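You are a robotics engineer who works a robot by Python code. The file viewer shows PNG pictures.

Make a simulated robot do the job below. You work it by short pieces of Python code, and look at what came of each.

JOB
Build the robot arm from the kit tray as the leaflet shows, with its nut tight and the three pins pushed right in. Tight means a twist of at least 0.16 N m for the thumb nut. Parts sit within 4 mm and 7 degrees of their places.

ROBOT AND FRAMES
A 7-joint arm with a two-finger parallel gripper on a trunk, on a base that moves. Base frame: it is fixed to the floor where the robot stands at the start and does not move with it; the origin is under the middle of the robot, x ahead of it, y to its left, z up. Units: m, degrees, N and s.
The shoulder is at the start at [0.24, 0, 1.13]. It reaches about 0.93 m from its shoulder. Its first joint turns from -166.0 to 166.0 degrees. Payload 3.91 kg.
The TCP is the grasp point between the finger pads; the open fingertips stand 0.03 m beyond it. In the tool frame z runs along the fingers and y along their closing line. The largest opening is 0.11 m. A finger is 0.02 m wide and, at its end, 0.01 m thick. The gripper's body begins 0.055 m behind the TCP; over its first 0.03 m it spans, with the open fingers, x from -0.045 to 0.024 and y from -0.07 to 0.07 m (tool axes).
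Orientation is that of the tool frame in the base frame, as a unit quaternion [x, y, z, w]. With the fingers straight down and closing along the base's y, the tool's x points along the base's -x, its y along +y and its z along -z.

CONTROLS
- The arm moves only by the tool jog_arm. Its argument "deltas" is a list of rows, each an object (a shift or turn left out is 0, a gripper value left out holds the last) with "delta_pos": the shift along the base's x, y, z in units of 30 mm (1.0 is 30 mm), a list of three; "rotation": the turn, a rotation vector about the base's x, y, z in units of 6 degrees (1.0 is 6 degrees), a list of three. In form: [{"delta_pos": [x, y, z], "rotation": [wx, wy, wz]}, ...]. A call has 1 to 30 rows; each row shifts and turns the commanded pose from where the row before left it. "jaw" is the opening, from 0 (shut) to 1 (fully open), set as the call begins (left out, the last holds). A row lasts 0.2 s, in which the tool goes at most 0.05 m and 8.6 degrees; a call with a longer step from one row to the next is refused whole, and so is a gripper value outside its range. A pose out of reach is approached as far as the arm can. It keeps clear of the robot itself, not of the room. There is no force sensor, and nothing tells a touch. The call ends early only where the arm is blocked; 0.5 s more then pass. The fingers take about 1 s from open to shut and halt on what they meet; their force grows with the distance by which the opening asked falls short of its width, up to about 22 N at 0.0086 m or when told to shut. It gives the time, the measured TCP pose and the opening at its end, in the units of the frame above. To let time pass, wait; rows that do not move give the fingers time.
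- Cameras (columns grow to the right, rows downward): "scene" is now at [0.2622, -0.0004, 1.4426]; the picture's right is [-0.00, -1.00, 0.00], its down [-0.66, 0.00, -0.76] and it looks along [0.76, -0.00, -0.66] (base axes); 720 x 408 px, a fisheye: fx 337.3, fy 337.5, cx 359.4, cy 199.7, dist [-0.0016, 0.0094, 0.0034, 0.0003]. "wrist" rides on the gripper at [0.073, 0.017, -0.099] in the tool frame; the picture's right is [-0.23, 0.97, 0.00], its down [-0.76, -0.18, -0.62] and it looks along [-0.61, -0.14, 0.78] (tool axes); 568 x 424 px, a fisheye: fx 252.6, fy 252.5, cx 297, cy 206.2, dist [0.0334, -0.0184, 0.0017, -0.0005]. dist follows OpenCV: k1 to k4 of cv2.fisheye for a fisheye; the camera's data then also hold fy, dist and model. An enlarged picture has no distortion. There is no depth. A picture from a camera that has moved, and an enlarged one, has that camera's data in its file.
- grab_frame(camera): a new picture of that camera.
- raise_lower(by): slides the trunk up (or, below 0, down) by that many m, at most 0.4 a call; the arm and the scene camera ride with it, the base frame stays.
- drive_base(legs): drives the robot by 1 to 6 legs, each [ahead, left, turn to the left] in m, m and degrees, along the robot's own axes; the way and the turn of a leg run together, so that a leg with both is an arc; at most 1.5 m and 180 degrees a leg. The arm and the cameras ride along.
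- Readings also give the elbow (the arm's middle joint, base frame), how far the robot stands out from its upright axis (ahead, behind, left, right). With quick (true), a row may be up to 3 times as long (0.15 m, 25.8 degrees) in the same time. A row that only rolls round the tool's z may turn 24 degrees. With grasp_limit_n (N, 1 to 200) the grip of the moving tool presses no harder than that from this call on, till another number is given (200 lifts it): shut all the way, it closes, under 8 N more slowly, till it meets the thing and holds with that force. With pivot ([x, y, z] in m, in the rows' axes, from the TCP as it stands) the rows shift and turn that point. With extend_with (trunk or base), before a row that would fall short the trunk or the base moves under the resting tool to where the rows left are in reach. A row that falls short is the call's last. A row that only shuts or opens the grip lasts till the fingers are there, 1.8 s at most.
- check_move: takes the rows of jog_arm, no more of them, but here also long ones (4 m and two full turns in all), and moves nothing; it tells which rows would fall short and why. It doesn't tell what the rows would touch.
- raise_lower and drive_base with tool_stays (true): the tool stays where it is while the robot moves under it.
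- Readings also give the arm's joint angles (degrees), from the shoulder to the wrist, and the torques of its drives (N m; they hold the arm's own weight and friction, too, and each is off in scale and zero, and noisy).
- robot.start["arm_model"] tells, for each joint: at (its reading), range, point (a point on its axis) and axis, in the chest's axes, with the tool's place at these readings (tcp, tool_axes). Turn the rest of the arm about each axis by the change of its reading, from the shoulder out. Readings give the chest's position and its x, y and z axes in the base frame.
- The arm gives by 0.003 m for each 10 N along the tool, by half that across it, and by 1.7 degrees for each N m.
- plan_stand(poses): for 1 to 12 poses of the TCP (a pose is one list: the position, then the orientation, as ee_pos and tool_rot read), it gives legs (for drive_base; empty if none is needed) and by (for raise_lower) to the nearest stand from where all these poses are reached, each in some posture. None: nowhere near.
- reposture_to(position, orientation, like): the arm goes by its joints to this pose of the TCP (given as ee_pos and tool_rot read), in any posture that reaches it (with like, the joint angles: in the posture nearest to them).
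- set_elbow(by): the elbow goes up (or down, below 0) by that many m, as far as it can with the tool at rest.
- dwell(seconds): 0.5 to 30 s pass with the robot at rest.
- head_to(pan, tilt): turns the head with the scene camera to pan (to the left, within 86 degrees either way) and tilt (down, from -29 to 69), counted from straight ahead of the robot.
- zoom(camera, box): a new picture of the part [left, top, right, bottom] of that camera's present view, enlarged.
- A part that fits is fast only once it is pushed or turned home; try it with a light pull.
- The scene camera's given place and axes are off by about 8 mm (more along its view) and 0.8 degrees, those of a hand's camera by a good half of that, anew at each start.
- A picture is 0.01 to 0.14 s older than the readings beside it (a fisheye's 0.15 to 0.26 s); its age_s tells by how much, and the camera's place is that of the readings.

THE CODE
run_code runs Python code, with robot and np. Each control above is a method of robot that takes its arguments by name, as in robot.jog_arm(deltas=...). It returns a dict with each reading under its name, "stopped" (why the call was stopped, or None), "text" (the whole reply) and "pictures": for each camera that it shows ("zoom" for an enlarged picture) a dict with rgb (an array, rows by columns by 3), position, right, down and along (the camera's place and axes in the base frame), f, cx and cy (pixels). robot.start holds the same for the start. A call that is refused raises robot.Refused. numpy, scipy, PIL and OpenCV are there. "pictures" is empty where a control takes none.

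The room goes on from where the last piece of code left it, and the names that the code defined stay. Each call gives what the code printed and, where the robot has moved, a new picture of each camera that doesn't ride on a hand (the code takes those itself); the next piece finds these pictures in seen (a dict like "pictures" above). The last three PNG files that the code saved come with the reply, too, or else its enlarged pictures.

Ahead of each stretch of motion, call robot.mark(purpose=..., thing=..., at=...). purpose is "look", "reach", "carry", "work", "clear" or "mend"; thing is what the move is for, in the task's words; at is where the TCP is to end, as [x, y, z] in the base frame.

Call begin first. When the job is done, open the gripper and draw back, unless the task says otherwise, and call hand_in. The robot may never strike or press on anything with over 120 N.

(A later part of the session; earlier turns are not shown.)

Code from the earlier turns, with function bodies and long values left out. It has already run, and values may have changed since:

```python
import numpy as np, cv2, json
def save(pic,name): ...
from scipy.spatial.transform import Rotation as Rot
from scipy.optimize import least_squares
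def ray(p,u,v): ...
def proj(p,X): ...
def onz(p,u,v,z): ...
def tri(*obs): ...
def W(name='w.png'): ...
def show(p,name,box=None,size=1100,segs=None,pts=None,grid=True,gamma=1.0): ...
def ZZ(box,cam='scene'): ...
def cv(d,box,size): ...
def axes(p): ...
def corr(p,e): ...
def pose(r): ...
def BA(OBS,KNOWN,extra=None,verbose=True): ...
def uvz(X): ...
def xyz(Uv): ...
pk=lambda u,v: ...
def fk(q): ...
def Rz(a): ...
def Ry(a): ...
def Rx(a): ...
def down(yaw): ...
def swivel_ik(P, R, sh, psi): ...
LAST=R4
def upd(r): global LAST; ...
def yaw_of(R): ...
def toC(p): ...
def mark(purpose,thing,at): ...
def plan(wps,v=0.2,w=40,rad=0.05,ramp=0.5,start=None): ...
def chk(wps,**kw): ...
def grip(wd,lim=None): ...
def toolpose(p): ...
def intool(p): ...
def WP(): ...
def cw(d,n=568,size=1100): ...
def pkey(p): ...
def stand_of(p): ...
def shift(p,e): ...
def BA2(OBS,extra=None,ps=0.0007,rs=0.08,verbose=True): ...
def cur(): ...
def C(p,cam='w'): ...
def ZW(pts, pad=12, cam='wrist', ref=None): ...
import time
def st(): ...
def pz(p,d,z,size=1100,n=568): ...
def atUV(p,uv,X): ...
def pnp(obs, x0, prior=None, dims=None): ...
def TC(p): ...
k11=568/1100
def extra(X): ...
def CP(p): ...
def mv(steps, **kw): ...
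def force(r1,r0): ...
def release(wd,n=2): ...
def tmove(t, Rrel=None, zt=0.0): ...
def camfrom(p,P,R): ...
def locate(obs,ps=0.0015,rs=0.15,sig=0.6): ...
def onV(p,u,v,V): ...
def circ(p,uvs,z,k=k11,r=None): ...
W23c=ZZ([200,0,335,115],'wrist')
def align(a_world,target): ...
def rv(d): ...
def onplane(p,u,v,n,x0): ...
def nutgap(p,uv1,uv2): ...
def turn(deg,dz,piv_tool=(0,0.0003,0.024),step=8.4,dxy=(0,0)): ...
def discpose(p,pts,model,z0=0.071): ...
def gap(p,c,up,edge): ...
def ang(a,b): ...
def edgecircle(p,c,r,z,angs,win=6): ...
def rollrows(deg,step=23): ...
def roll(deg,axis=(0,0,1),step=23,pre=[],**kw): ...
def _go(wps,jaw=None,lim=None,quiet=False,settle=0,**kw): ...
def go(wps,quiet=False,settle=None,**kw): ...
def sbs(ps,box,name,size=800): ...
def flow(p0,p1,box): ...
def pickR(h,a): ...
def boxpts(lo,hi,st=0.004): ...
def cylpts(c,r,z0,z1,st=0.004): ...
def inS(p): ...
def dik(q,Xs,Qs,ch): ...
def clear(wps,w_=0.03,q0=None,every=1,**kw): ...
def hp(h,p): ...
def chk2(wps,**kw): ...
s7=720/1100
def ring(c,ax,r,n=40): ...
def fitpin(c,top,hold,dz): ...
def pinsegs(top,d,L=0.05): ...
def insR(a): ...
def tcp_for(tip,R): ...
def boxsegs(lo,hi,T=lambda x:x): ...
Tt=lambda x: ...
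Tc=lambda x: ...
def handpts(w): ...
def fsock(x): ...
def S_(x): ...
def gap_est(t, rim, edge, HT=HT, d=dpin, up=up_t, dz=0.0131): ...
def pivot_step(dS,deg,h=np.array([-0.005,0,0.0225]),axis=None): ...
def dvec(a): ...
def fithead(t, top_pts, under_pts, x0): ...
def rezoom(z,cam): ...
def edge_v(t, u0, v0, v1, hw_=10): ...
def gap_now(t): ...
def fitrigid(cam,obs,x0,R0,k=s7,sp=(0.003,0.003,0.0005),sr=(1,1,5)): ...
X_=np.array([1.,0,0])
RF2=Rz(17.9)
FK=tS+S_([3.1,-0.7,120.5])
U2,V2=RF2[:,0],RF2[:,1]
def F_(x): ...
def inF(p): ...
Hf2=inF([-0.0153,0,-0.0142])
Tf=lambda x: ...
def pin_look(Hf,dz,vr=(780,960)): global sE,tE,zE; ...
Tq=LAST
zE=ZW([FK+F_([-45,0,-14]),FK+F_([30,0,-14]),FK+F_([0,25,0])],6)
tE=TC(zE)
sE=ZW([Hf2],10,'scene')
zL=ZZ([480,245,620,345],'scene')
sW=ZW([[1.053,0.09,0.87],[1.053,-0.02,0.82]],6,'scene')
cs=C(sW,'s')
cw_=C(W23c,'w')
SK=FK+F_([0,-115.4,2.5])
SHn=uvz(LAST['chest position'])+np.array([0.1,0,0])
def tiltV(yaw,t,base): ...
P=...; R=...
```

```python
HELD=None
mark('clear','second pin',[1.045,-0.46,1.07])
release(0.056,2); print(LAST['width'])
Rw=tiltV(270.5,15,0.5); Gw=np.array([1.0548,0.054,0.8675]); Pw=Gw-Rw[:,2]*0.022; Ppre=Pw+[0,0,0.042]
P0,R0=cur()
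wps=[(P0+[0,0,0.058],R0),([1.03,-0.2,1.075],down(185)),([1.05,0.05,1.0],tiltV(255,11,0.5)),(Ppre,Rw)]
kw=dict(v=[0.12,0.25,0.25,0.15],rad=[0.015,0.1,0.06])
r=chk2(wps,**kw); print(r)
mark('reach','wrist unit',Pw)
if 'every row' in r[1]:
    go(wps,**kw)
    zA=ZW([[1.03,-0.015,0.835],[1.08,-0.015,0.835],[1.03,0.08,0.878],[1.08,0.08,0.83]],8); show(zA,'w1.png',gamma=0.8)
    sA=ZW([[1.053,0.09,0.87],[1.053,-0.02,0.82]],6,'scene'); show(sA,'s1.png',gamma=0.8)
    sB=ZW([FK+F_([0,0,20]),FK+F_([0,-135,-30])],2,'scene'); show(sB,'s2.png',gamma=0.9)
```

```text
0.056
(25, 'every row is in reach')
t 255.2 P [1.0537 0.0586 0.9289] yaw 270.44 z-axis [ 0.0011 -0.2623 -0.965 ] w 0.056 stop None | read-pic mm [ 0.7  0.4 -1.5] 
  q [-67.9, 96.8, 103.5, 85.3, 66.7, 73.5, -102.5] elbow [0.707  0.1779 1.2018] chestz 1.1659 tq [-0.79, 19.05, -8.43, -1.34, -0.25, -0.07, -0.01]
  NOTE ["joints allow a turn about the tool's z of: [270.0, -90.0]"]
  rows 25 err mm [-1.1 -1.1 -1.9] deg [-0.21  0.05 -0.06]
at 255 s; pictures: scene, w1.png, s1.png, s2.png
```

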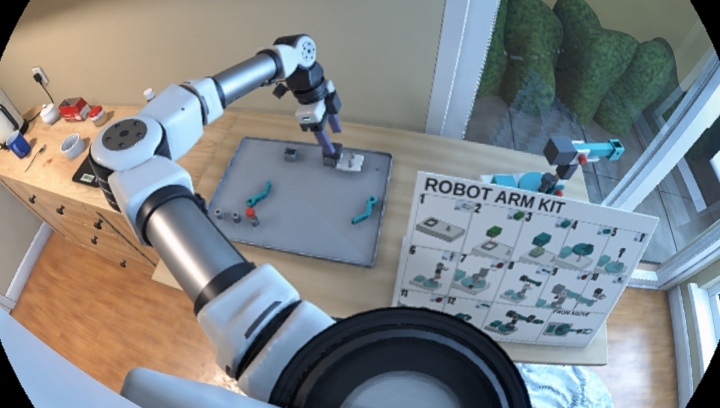

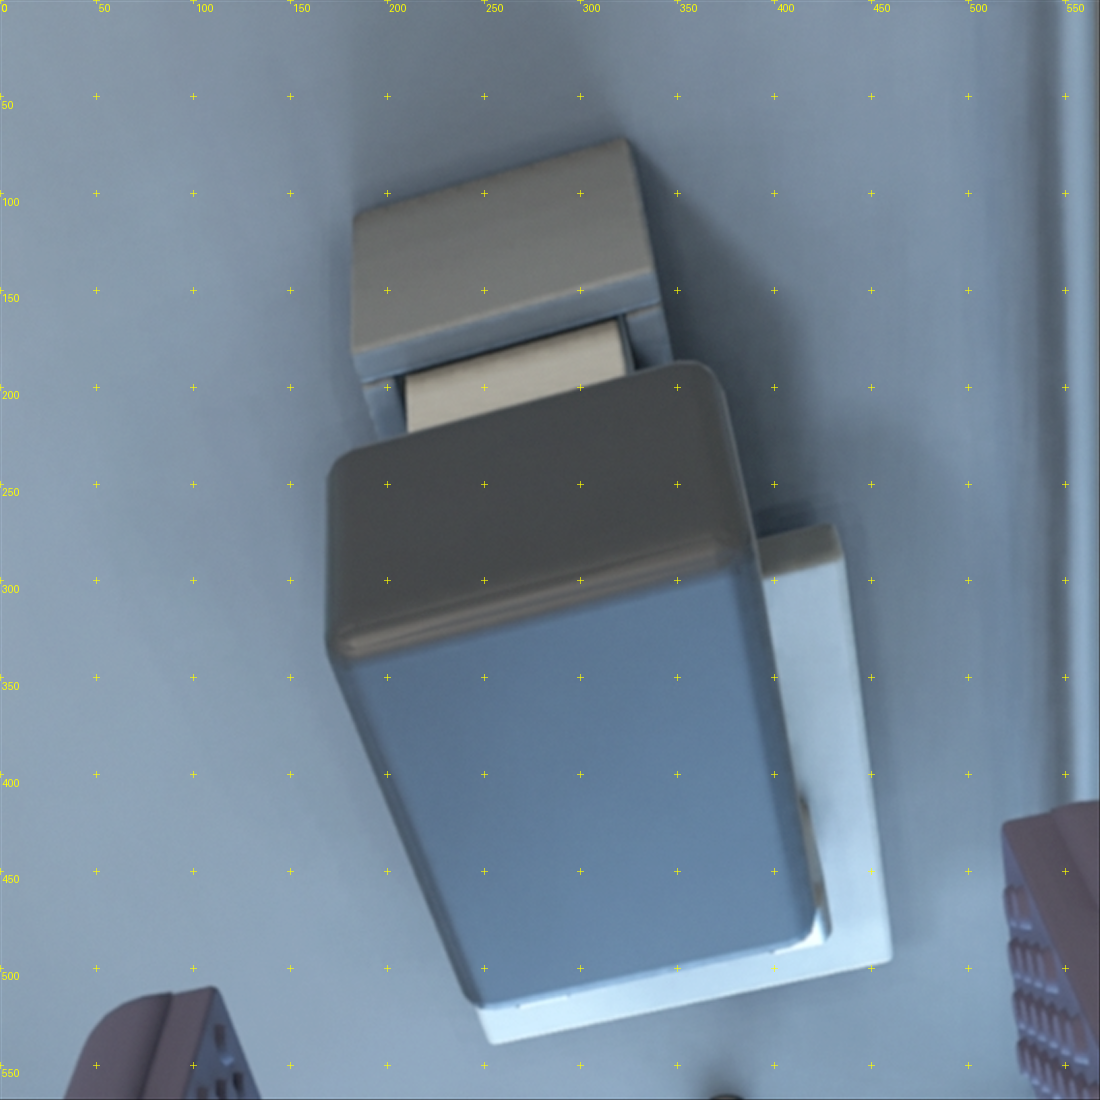

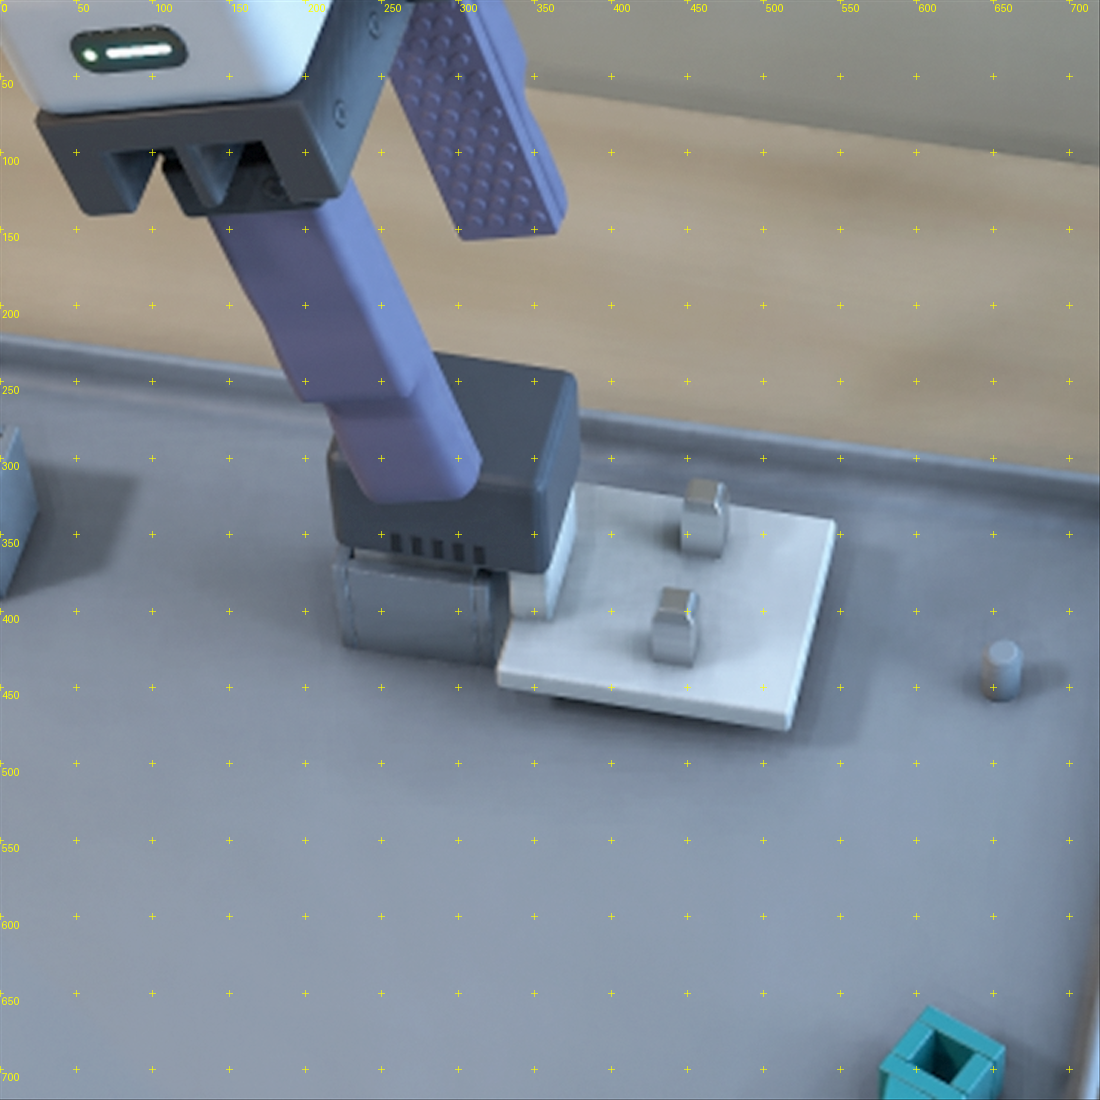

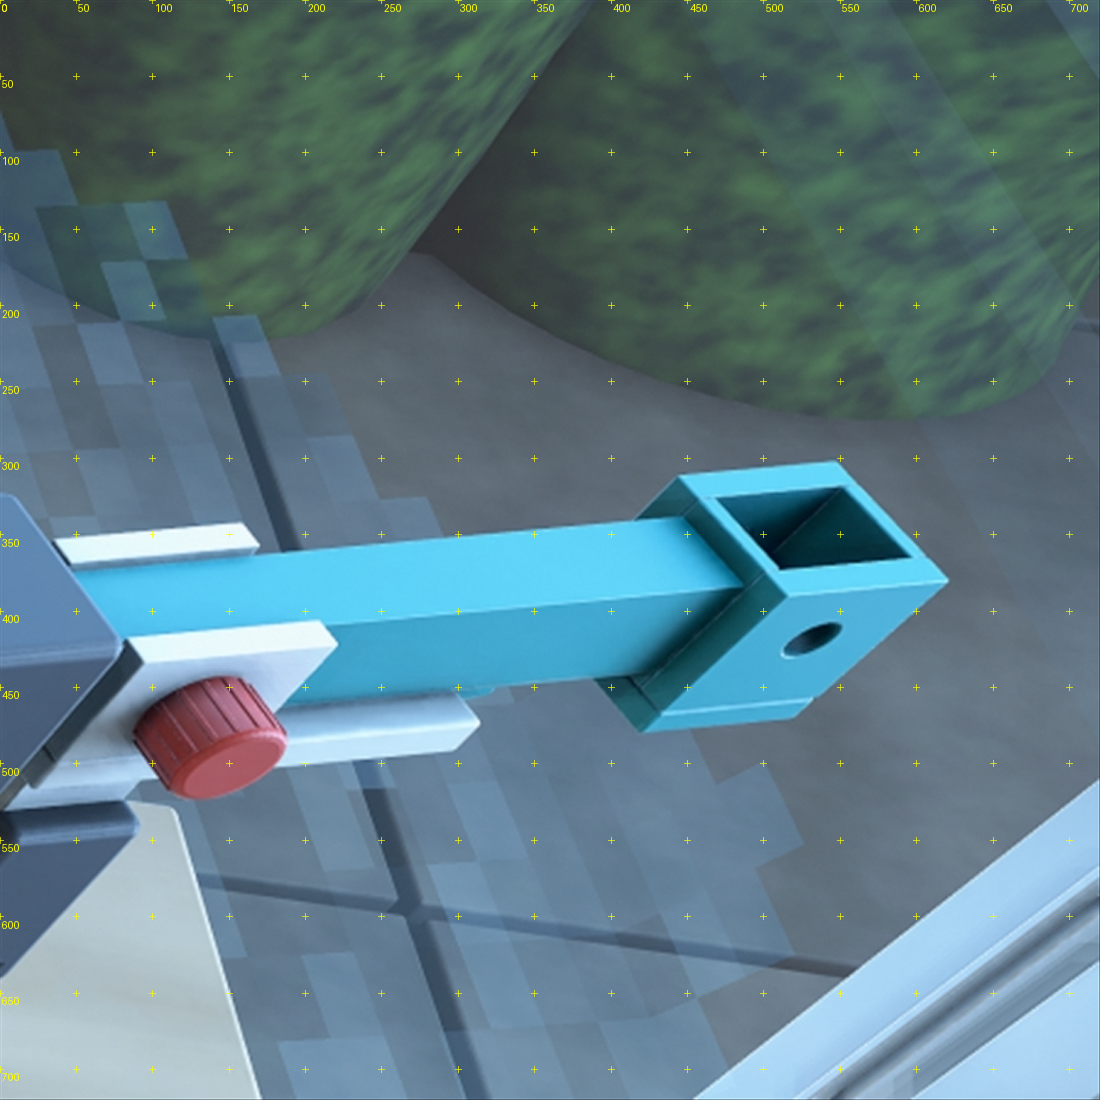

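```python
cA=C(zA,'w'); cs=C(sA,'s'); P,R=cur()
for nm,w_,s_ in [('plate RR',(892,960),(836,521)),('plate FR',(492,1045),(793,713)),('motor FL',(326,652),(327,454)),('motor RR',(820,936),(578,372))]:
    print(nm,*tri((cA,w_[0]*k11,w_[1]*k11),(cs,s_[0]*s7,s_[1]*s7)))
for z in (0.875,0.878):
    q=np.array([onz(cA,u*k11,v*k11,z) for u,v in [(325,655),(752,535),(820,936),(478,1012)]]); print(z,q.round(4).tolist(),q.mean(0))
q=np.array([onz(cA,u*k11,v*k11,0.835) for u,v in [(843,558),(892,960),(492,1045)]]); print(q, np.degrees(np.arctan2(*(q[1]-q[2])[[1,0]])),np.degrees(np.arctan2(*(q[0]-q[1])[[1,0]]))-90)
print('tenon',[onz(cA,u*k11,v*k11,0.8465) for u,v in [(406,376),(618,319)]],'holder',[onz(cA,u*k11,v*k11,0.8465) for u,v in [(352,352),(655,267)]])
for t in ([0.0093,0.028,0.03],[-0.0093,0.028,0.03]): print(proj(cs,[P+R@np.array(t)])[0]/s7)
cB=C(sB,'s')
a,b,c_=0.0153,0.0093,0.0123
obs=[([a,a,0],(681,477)),([a,-a,0],(836,461)),([-a,-a,0],(948,580)),([-a,a,0],(789,595)),([b,c_,0],(713,500)),([b,-c_,0],(846,486)),([-b,-c_,0],(915,558)),([-b,c_,0],(779,570)),([-a,0,-0.0132],(812,639)),
 ([0.0153,0.1154-0.018,-0.0025],(242,522)),([-0.0153,0.1154-0.018,-0.0025],(337,644)),([-0.0153,0.1154+0.018,-0.0025],(143,665)),([-0.0153,0.1154-0.064,-0.0285],(480,722))]
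tK,RK,rv_,res=fitrigid(cB,obs,SK+F_([0,-4,0]),RF2,sp=(0.003,0.003,0.0005),sr=(1,1,2)); print(RF2.T@(tK-SK)*1e3,rv_,res)
print('sock bottom',RF2.T@(onplane(cB,662*s7,712*s7,U2,tK-U2*a)-tK),RF2.T@(onplane(cB,642*s7,731*s7,U2,tK-U2*a)-tK))
```

```text
plate RR [ 1.0802 -0.0137  0.8361] [0.0004, 0.0004]
plate FR [ 1.0308 -0.0154  0.8362] [0.0007, 0.0007]
motor FL [1.038  0.0733 0.8811] [0.0004, 0.0004]
motor RR [1.0701 0.0336 0.8782] [0.0003, 0.0003]
0.875 [[1.0362, 0.0694, 0.875], [1.069, 0.0714, 0.875], [1.07, 0.0308, 0.875], [1.0383, 0.0296, 0.875]] [1.0534 0.0503 0.875 ]
0.878 [[1.0369, 0.0714, 0.878], [1.0689, 0.0733, 0.878], [1.0699, 0.0337, 0.878], [1.0389, 0.0325, 0.878]] [1.0536 0.0528 0.878 ]
[[ 1.0789  0.041   0.835 ]
 [ 1.08   -0.0144  0.835 ]
 [ 1.0301 -0.0159  0.835 ]] 1.6982393679658698 1.1438471095210048
tenon [array([1.0441, 0.0743, 0.8465]), array([1.0619, 0.0747, 0.8465])] holder [array([1.0404, 0.0772, 0.8465]), array([1.0655, 0.078 , 0.8465])]
[449.196  235.2745]
[541.3495 229.2859]
[ 1.1696 -3.4509 -0.2355] [ 0.1189 -0.0516  0.5664] [-1.8 -1.9  1.5  0.2  2.5  0.8 -1.1  0.5  2.6 -3.2 -2.4 -0.5 -3.   0.2  3.  -0.1 -1.3  1.7 -0.8  1.1  0.3  1.4 -0.5 -2.   1.   1.7]
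sock bottom [-0.0153  0.0148 -0.0301] [-0.0153  0.0147 -0.0352]
at 255 s; pictures: none, as the robot has not moved
```

```python
dr=Rot.from_rotvec(np.radians([0.2,0,1.0])).as_matrix(); R2=dr@R
Gw=np.array([1.0535,0.0545,0.868]); d=Gw-R2[:,2]*0.022-P; print(d)
mv([(d*[1,1,0.4],[0.2,0,1.0]),(d,[0.2,0,1.0])],v=0.08,rad=0.01,settle=1,jaw=0.042,quiet=True)
grip(0.0); time.sleep(0.3)
P,R=cur()
zA=ZW([[1.03,0.09,0.82],[1.08,0.09,0.82],[1.03,0.04,0.878],[1.08,0.04,0.878]],4); show(zA,'w1.png',gamma=0.8); zG=zA
sA=ZW([[1.053,0.09,0.87],[1.053,-0.02,0.82]],6,'scene'); show(sA,'s1.png',gamma=0.8)
```

```text
[-0.0003  0.0016 -0.0396]
t 257.9 P [1.0549 0.0608 0.8887] yaw 271.52 z-axis [ 0.0052 -0.2571 -0.9664] w 0.0315 stop None | read-pic mm [-0.9 -0.3  0.6] 
  q [-67.4, 94.1, 106.4, 84.5, 69.1, 70.3, -102.8] elbow [0.7081 0.1773 1.1824] chestz 1.1659 tq [-0.63, 18.89, -8.22, -1.47, -0.29, -0.06, 0.0]
  NOTE ["joints allow a turn about the tool's z of: [270.0, -90.0]"]
at 258 s; pictures: scene, w1.png, s1.png
```

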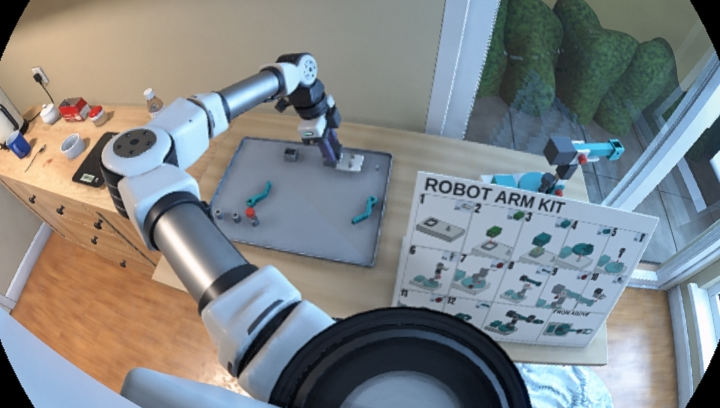

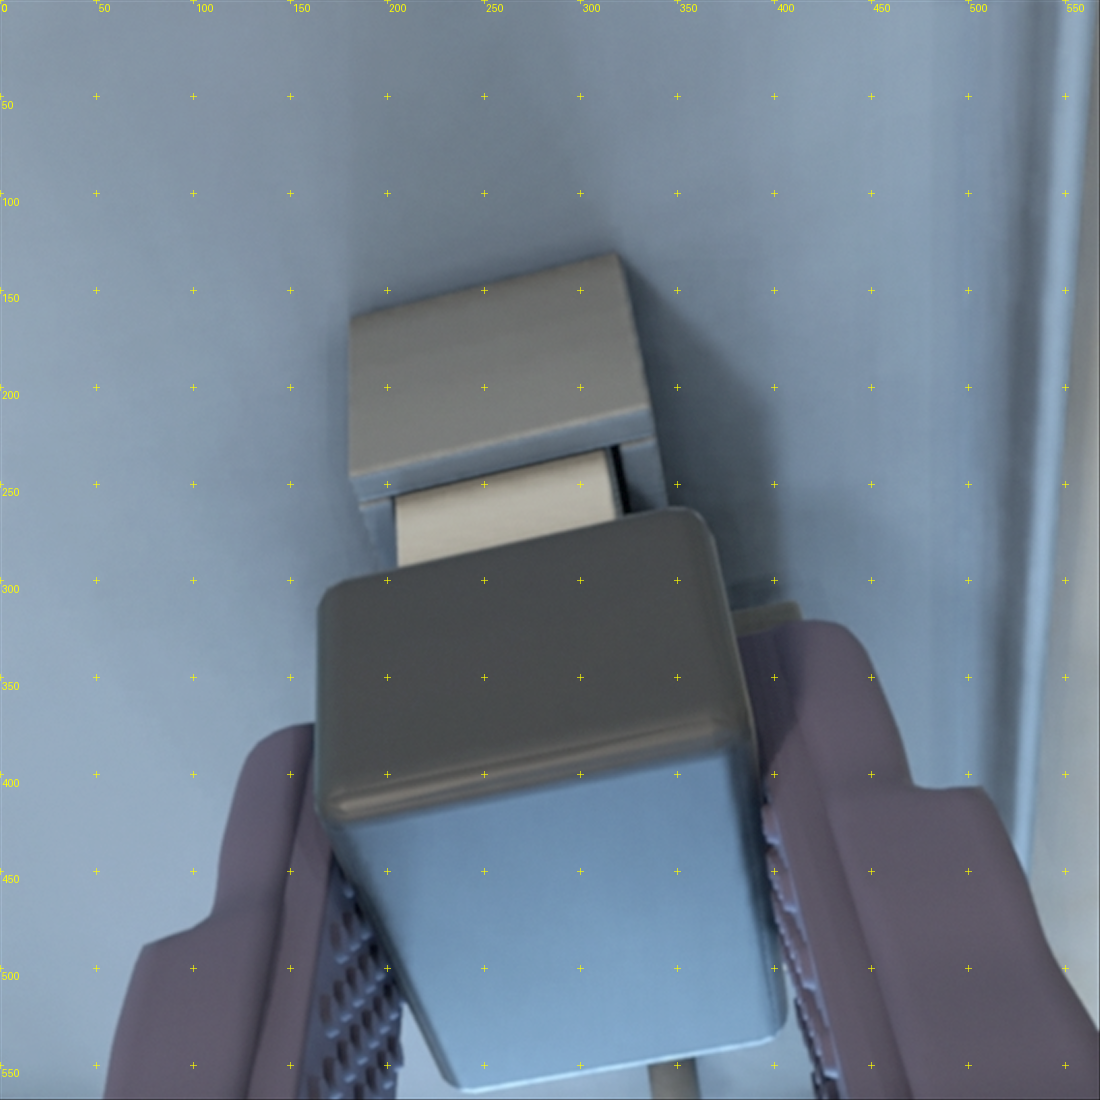

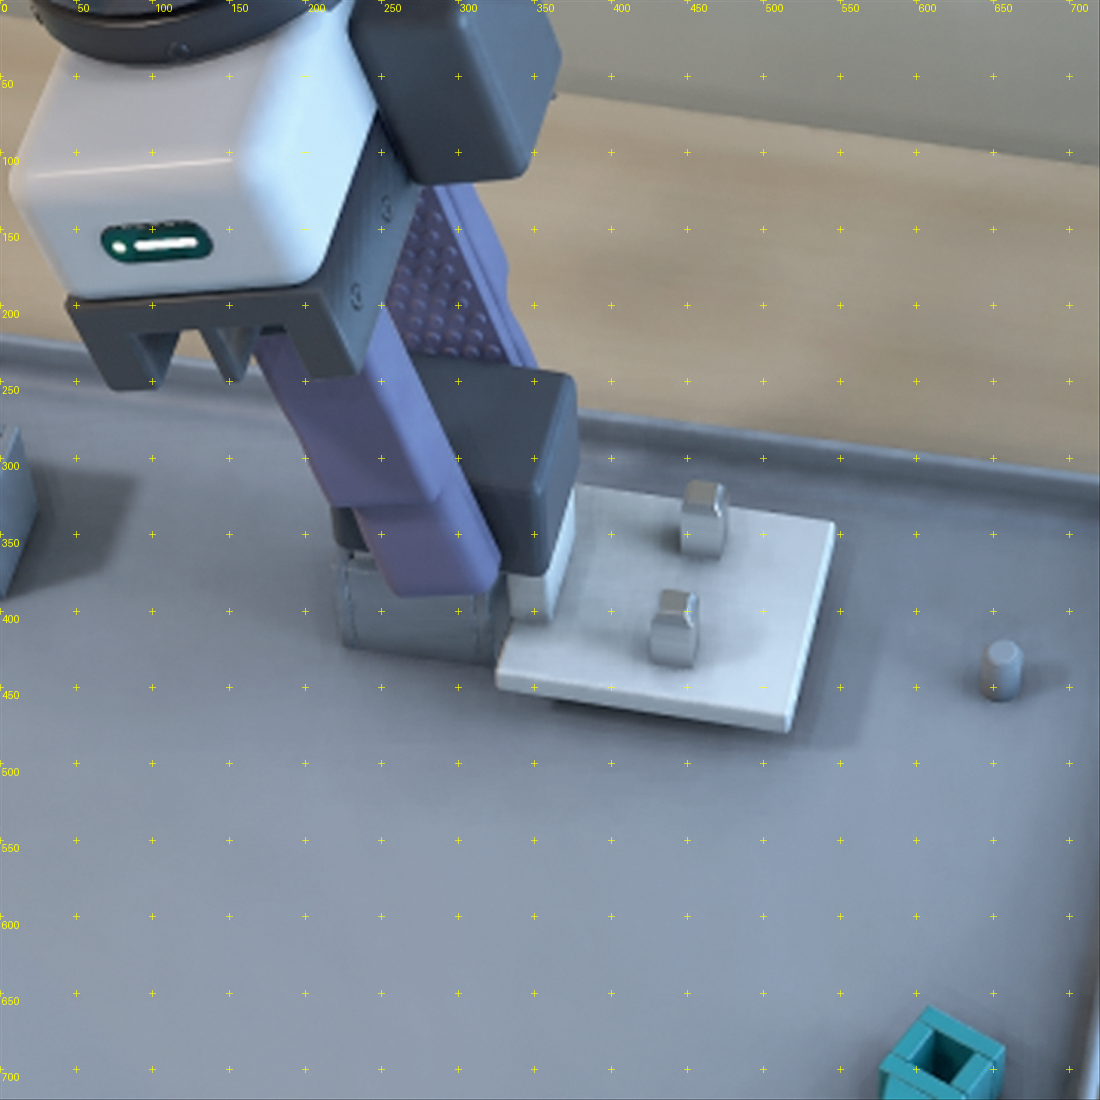

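```python
Pg_=np.array([1.0538,0.0604,0.8891]); P0,R0=cur(); Ru=Rz(1.45)
TB=R0.T@(np.array([1.0535,0.061,0.8225])-Pg_); RU=R0.T@Ru   # tenon bottom and unit axes in the tool frame
print(TB,RU)
HELD=TB+np.vstack([boxpts([-.009,-.012,0],[.009,.012,.032],.003),boxpts([-.016,-.028,.032],[.016,.014,.056]),boxpts([-.025,-.076,.007],[.025,-.019,.013])])@RU.T
RF3=Rz(18.5); SK=np.array([1.0934,-0.5818,1.0145]); U3,V3=RF3[:,0],RF3[:,1]
Rk=RF3@RU.T; Pk=SK+[0,0,0.008]-Rk@TB; print(Pk,Rk[:,2])
wps=[(P0+[0,0,0.045],R0),([1.05,-0.10,1.08],Rz(5)@R0),(Pk+[-0.02,0.12,0.04],Rz(-3)@Rk),(Pk+[0,0,0.028],Rk),(Pk,Rk)]
kw=dict(v=[0.08,0.22,0.25,0.2,0.07],rad=[0.012,0.1,0.08,0.02])
qp=clear(wps,0.032,every=2,**kw); r=chk2(wps+[(Pk-[0,0,0.042],Rk)],v=0.3,w=55,rad=0.03); print(r)
```

```text
[ 0.0177 -0.0002  0.0642] [[-0.0017  0.9664 -0.2571]
 [ 1.      0.0013 -0.0017]
 [-0.0013 -0.2571 -0.9664]]
[ 1.0939 -0.5823  1.0891] [ 0.0804 -0.2442 -0.9664]
0 [1.055 0.061 0.889] [ -67.   94.  106.   84.   69.   70. -103.] E [0.71 0.17 1.18] er0.000 [('held-rim', 66)]
2 [1.055 0.061 0.901] [ -67.   95.  106.   85.   68.   71. -103.] E [0.71 0.17 1.19] er0.000 [('held-rim', 67)]
4 [1.055 0.059 0.93 ] [ -68.   97.  104.   86.   67.   73. -104.] E [0.71 0.18 1.2 ] er0.000 [('held-rim', 76)]
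6 [1.053 0.002 0.987] [ -67.  103.  100.   92.   64.   74. -114.] E [0.71 0.17 1.24] er0.000 [('held-rim', 95)]
8 [ 1.052 -0.063  1.042] [ -63.  108.   95.   97.   60.   74. -124.] E [0.72 0.15 1.27] er0.000 []
10 [ 1.053 -0.143  1.081] [ -57.  113.   93.   98.   57.   73. -136.] E [0.75 0.12 1.3 ] er0.000 []
12 [ 1.059 -0.238  1.099] [ -46.  116.   93.   97.   57.   71. -147.] E [0.79 0.06 1.32] er0.000 [('held-beam', 78)]
14 [ 1.065 -0.334  1.112] [ -32.  118.   96.   91.   57.   71. -157.] E [ 0.83 -0.    1.33] er0.000 [('held-beam', 31), ('held-column', 55), ('fing-beam', 74)]
16 [ 1.072 -0.429  1.123] [ -18.  118.   99.   81.   57.   72. -165.] E [ 0.86 -0.08  1.33] er0.000 [('held-beam', 36), ('held-column', 45), ('fing-beam', 71)]
18 [ 1.082 -0.512  1.124] [  -3.  116.  103.   68.   58.   74. -168.] E [ 0.87 -0.16  1.31] er0.000 [('held-beam', 46), ('held-column', 47), ('fing-beam', 82)]
20 [ 1.093 -0.58   1.112] [  10.  111.  106.   52.   60.   77. -168.] E [ 0.87 -0.24  1.29] er0.000 [('held-beam', 30), ('fing-beam', 65), ('held-column', 68)]
22 [ 1.094 -0.582  1.092] [  10.  110.  107.   53.   61.   75. -168.] E [ 0.87 -0.24  1.28] er0.000 [('held-beam', 10), ('fing-beam', 45), ('held-column', 54)]
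23 [ 1.094 -0.582  1.089] [  10.  110.  107.   53.   61.   74. -168.] E [ 0.87 -0.24  1.28] er0.000 [('held-beam', 8), ('fing-beam', 43), ('held-column', 52)]
(16, 'every row is in reach')
at 258 s; pictures: scene
```

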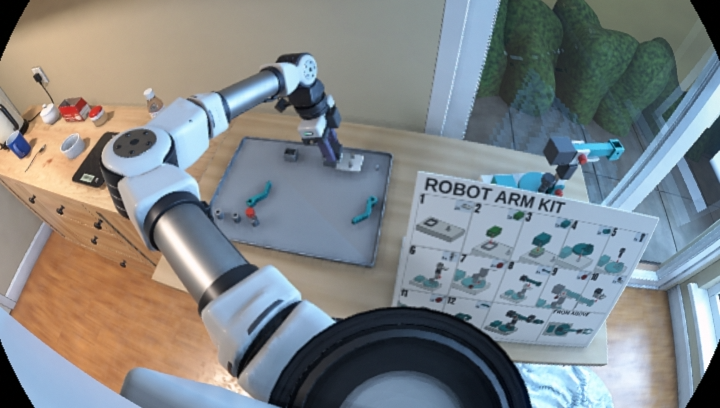

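```python
sc=C(seen['scene'],'s')
for uv in [(640,160),(610,195),(700,100),(455,60),(430,120)]: print(uv,onplane(sc,*uv,X_,np.array([1.23,0,0])).round(3))
mark('carry','wrist unit',Pk-[0,0,0.038])
go(wps,**kw); Tw=LAST
P,R=cur()
def K_(x): return RF3@np.array(x,float)*1e-3
zA=ZW([SK+K_([18,22,-10]),SK+K_([-18,22,-10]),SK+K_([18,0,30]),SK+K_([-18,0,30])],4); show(zA,'w1.png',gamma=0.9)
sA=ZW([SK+K_([0,-15,10])],10,'scene'); show(sA,'s1.png',gamma=0.9)
```

```text
(640, 160) [ 1.23  -0.81   0.879]
(610, 195) [ 1.23  -0.808  0.701]
(700, 100) [ 1.23  -0.858  1.135]
(455, 60) [ 1.23  -0.192  1.044]
(430, 120) [ 1.23  -0.16   0.851]
t 263.2 P [ 1.0925 -0.5841  1.0901] yaw 288.56 z-axis [ 0.0817 -0.2418 -0.9669] w 0.0315 stop None | read-pic mm [ 0.3  1.5 -0.4] 
  q [9.6, 108.8, 104.3, 53.1, 63.8, 75.9, -168.9] elbow [ 0.8731 -0.2359  1.2705] chestz 1.1646 tq [-0.27, 22.85, -6.29, -3.52, -0.06, -0.29, 0.0]
  NOTE ["joints allow a turn about the tool's z of: [340.0, 0.0]"]
  rows 23 err mm [-1.3 -1.9  1. ] deg [ 0.15 -0.08 -0.01]
at 263 s; pictures: scene, w1.png, s1.png
```

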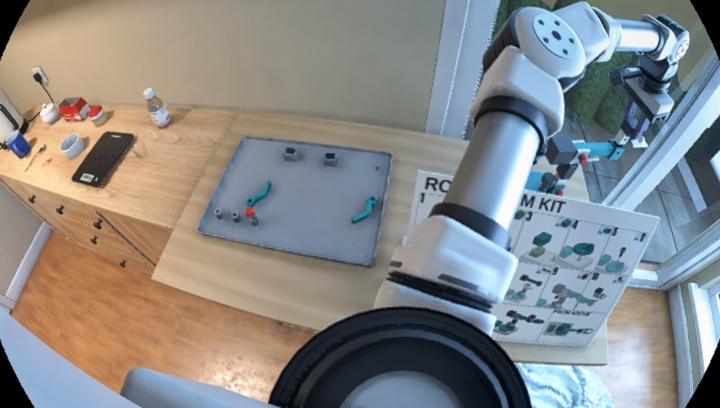

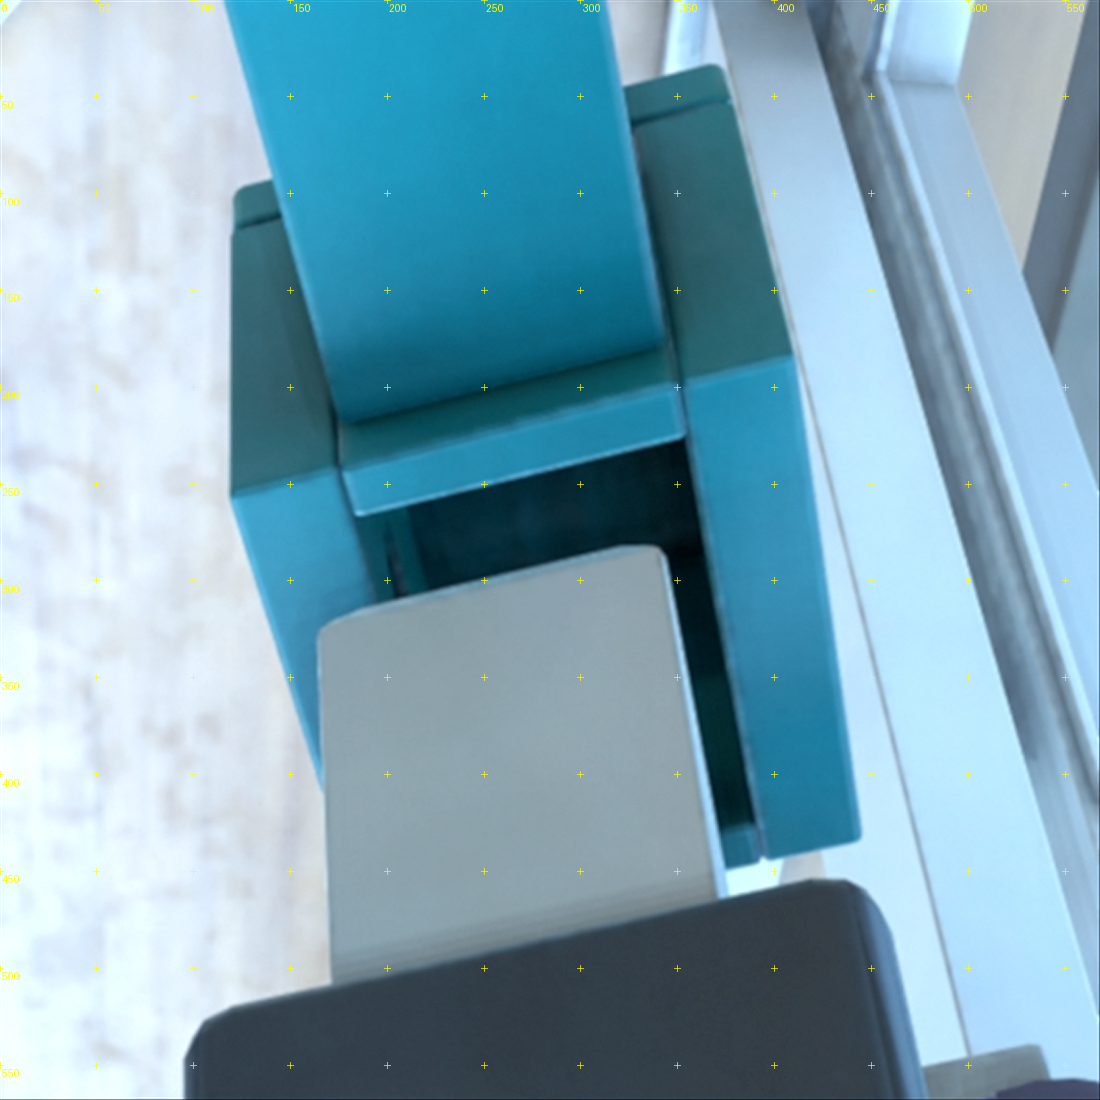

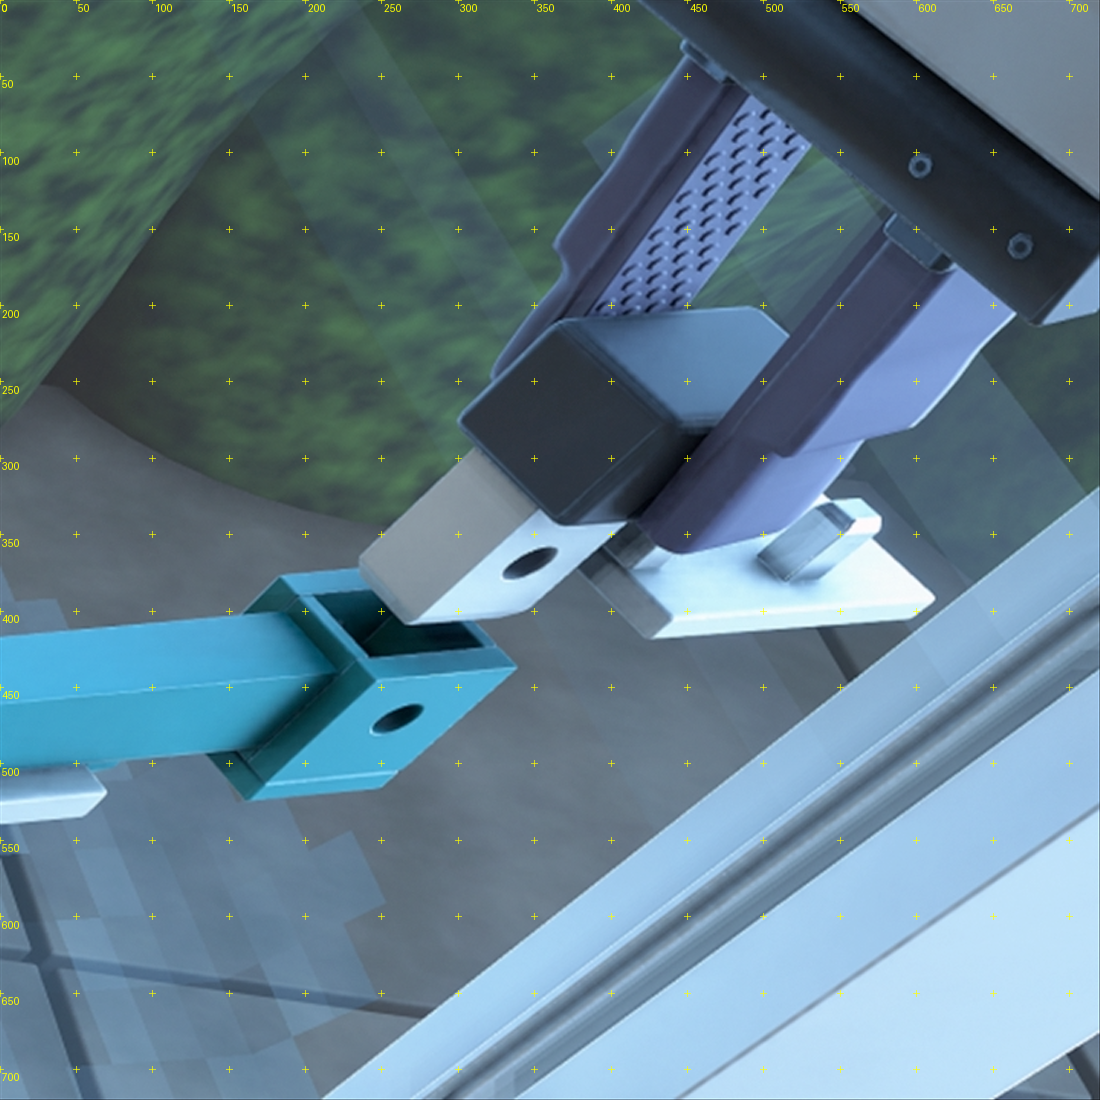

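```python
cA=C(zA,'w'); cs=C(sA,'s')
def lined(cam,k,A,B,uv,off=(0,0)):
    p=proj(cam,[A,B])/k+off; d=p[1]-p[0]; d/=np.linalg.norm(d); e=np.array(uv)-p[0]; return d[0]*e[1]-d[1]*e[0]
a,b,c_=0.0153,0.0093,0.0123
def fit2(wS,sS,wT,sT,sTp,t0,T0,ret=False):
    def f(x):
        Rs=Rot.from_rotvec(np.radians(x[3:6])).as_matrix()@RF3; Rt=Rot.from_rotvec(np.radians(x[9:12])).as_matrix()@RF3
        S=lambda p:x[:3]+Rs@np.array(p); T=lambda p:x[6:9]+Rt@np.array(p); r=[]
        for p,uv in wS: r+=list((proj(cA,[S(p)])[0]/k11-uv)/2.5)
        for p,uv in sS: r+=list((proj(cs,[S(p)])[0]/s7+x[12:14]-uv)/1.5)
        for (p,q),uv in wT: r.append(lined(cA,k11,T(p),T(q),uv)/2.5)
        for (p,q),uv in sT: r.append(lined(cs,s7,T(p),T(q),uv,x[12:14])/1.5)
        for p,uv in sTp: r+=list((proj(cs,[T(p)])[0]/s7+x[12:14]-uv)/1.5)
        return np.r_[r,x[3:6]/0.5,x[9:12]/1.0,(x[:3]-t0)/0.003,(x[6:9]-T0)/0.003]
    s=least_squares(f,np.r_[t0,0,0,0,T0,0,0,0,0,0],x_scale=np.r_[[1e-3]*3,1,1,1,[1e-3]*3,1,1,1,1,1]); x=s.x
    cov=np.linalg.inv(s.jac.T@s.jac); D=np.zeros((3,14)); D[:,:3]=RF3.T; D[:,6:9]=-RF3.T
    print('socket',x[:3],RF3.T@x[3:6],'tenon',x[6:9],RF3.T@x[9:12],'off',x[12:]); print('socket-tenon mm',RF3.T@(x[:3]-x[6:9])*1e3,'+-',np.sqrt(np.diag(D@cov@D.T))*1e3); print(s.fun[:-12].round(1)); return x
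wS=[([-a,a,0],(232,498)),([a,a,0],(794,353)),([a,-a,0],(860,839)),([-b,c_,0],(358,515)),([b,c_,0],(684,437)),([-a,a,-0.030],(232,232)),([a,a,-0.030],(730,98))]
sS=[([a,a,0],(282,577)),([-a,-a,0],(517,666)),([-a,a,0],(375,679)),([-b,-c_,0],(487,646)),([-b,c_,0],(370,657)),([-a,0,-0.0132],(398,718))]
tb,tc=0.009,0.012
FLe=([-tb,tc,0],[-tb,tc,0.03]); RLe=([tb,tc,0],[tb,tc,0.03]); FRe=([-tb,-tc,0],[-tb,-tc,0.03]); LB=([-tb,tc-0.0008,0.0008],[tb,tc-0.0008,0.0008])
wT=[(FLe,(319,640)),(FLe,(331,980)),(RLe,(665,565)),(RLe,(716,890)),(LB,(400,598)),(LB,(620,548))]
sT=[(RLe,(365,552)),(RLe,(475,450)),(FLe,(415,619)),(FLe,(535,513)),(FRe,(535,605)),(FRe,(595,551))]
sTp=[([-tb,0,0.0168],(530,563))]
x=fit2(wS,sS,wT,sT,sTp,SK,P+R@TB)
def Tn(p): return x[6:9]+Rot.from_rotvec(np.radians(x[9:12])).as_matrix()@RF3@np.array(p)
def Sn(p): return x[:3]+Rot.from_rotvec(np.radians(x[3:6])).as_matrix()@RF3@np.array(p)
sg=boxsegs([-tb,-tc,0],[tb,tc,0.032],Tn)+boxsegs([-b,-c_,-0.0001],[b,c_,0],Sn)
show(cA,'w1.png',segs=sg,grid=False)
cs2=dict(cs); cs2['cx']=cs['cx']+x[12]*s7; cs2['cy']=cs['cy']+x[13]*s7
show(cs2,'s1.png',box=[160,280,420,500],segs=sg,grid=False)
```

```text
socket [ 1.0946 -0.5847  1.0133] [0.1021 0.3418 0.0286] tenon [ 1.0922 -0.5837  1.0223] [ 1.2484 -0.1675 -0.1311] off [ 8.1556 -8.2418]
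socket-tenon mm [ 1.9893 -1.7622 -9.0616] +- [0.1399 0.2374 0.3296]
[-0.  -1.5 -1.   0.5  0.6 -0.6 -1.7  1.4  1.9 -0.5 -0.   0.   0.2  1.1 -1.  -1.5  1.   0.1  1.   0.1 -1.6  0.4  0.7 -0.1 -0.9  0.6  0.6 -0.5  0.2
  0.1 -0.1  0.5  0.3  1.3 -1.1  0.2 -0.1 -0.9  0.7  0.2]
at 263 s; pictures: w1.png, s1.png
```

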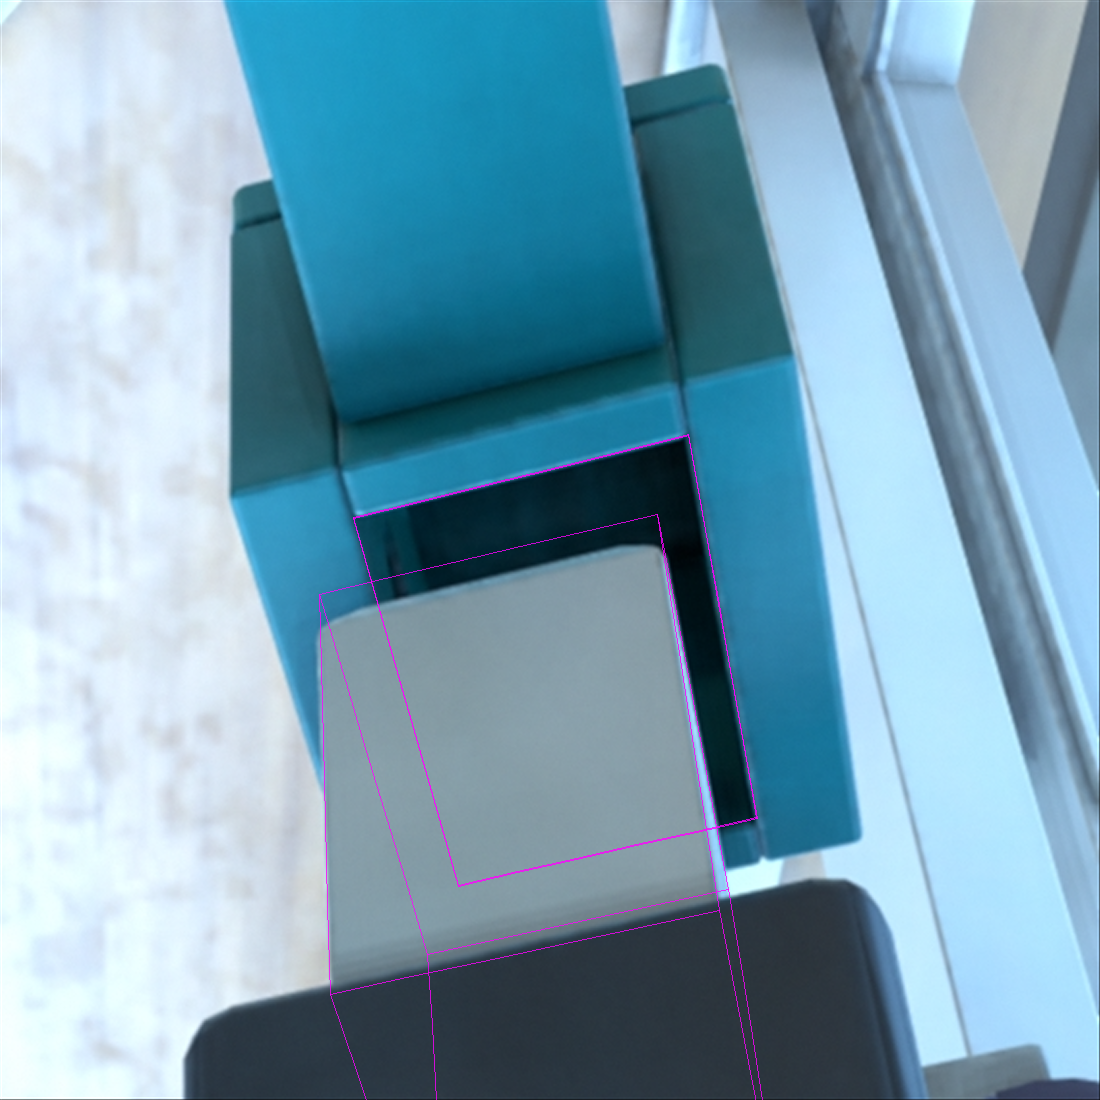

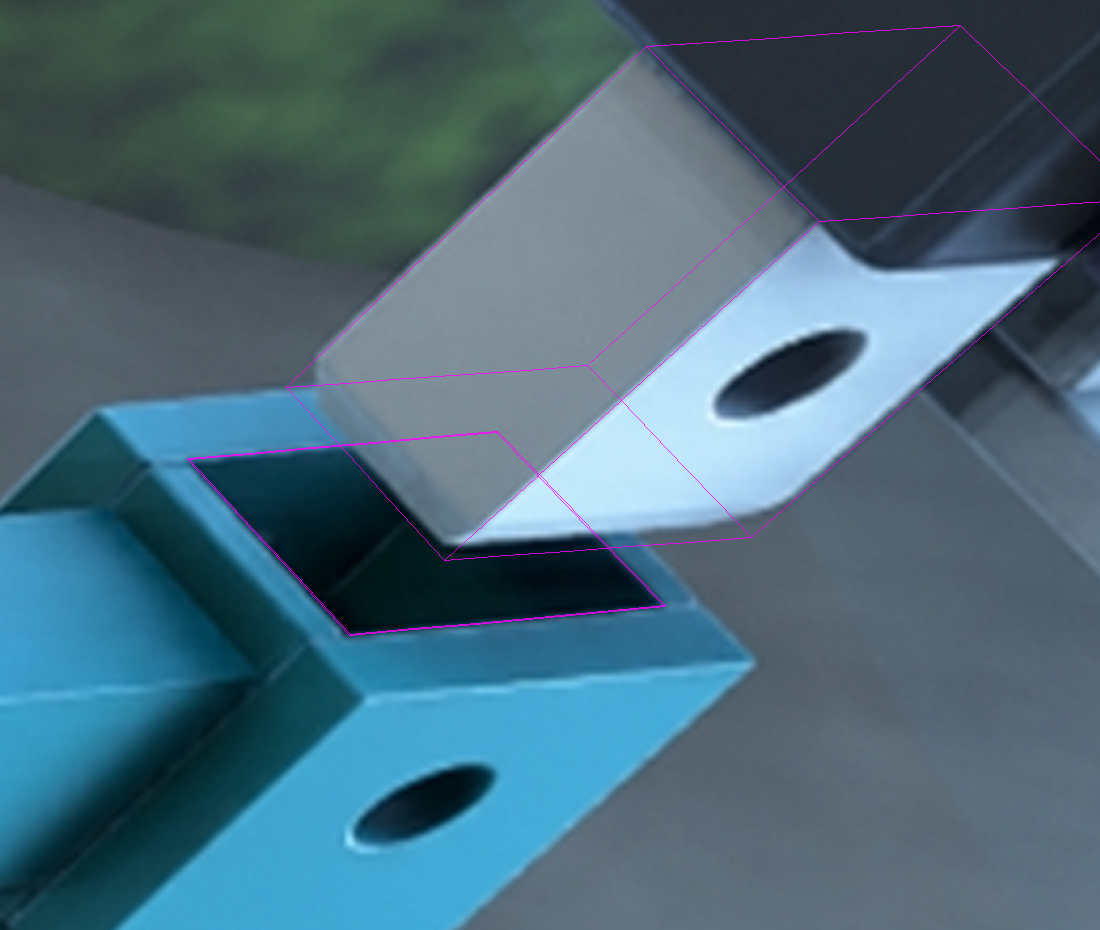

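```python
mark('work','wrist unit into the beam socket',P+K_([2,-1.8,-39]))
P,R=cur(); rvv=RF3@np.array([-1.1,0.4,0.15]); dR=Rot.from_rotvec(np.radians(rvv)).as_matrix(); h=x[6:9]-P; comp=h-dR@h
mv([(K_([2.0,-1.8,-4])+comp,rvv),(K_([2.0,-1.8,-16])+comp,rvv)],v=0.02,rad=0.002,w=4,settle=2)
f=RF3.T@force(LAST,Tw)[:3]; print(f)
zA=ZW([SK+K_([18,22,-10]),SK+K_([-18,22,-10]),SK+K_([18,0,30]),SK+K_([-18,0,30])],4); show(zA,'w1.png',gamma=0.9)
sA0=sA; sA=ZW([SK+K_([0,-15,10])],10,'scene'); show(sA,'s1.png',gamma=0.9)
print('beam shift px',flow(sA0,sA,[0,380,180,540]))
```

```text
t 265.1 P [ 1.0942 -0.5821  1.0746] yaw 288.83 z-axis [ 0.0848 -0.2614 -0.9615] w 0.0315 stop None | read-pic mm [ 2.1  1.4 -0.3] 
  q [8.4, 107.7, 104.5, 55.0, 64.2, 73.2, -169.5] elbow [ 0.8779 -0.2294  1.2647] chestz 1.1646 tq [-0.64, 22.83, -6.98, -3.38, -0.13, -0.27, 0.04]
  NOTE ["joints allow a turn about the tool's z of: [340.0, 0.0]"]
  rows 7 err mm [-0.9  1.8  0.4] deg [-0.02 -0.14  0.12]
[ 0.3845 -1.1199 -0.49  ]
beam shift px [-0.7222 -1.0568]
at 265 s; pictures: scene, w1.png, s1.png
```

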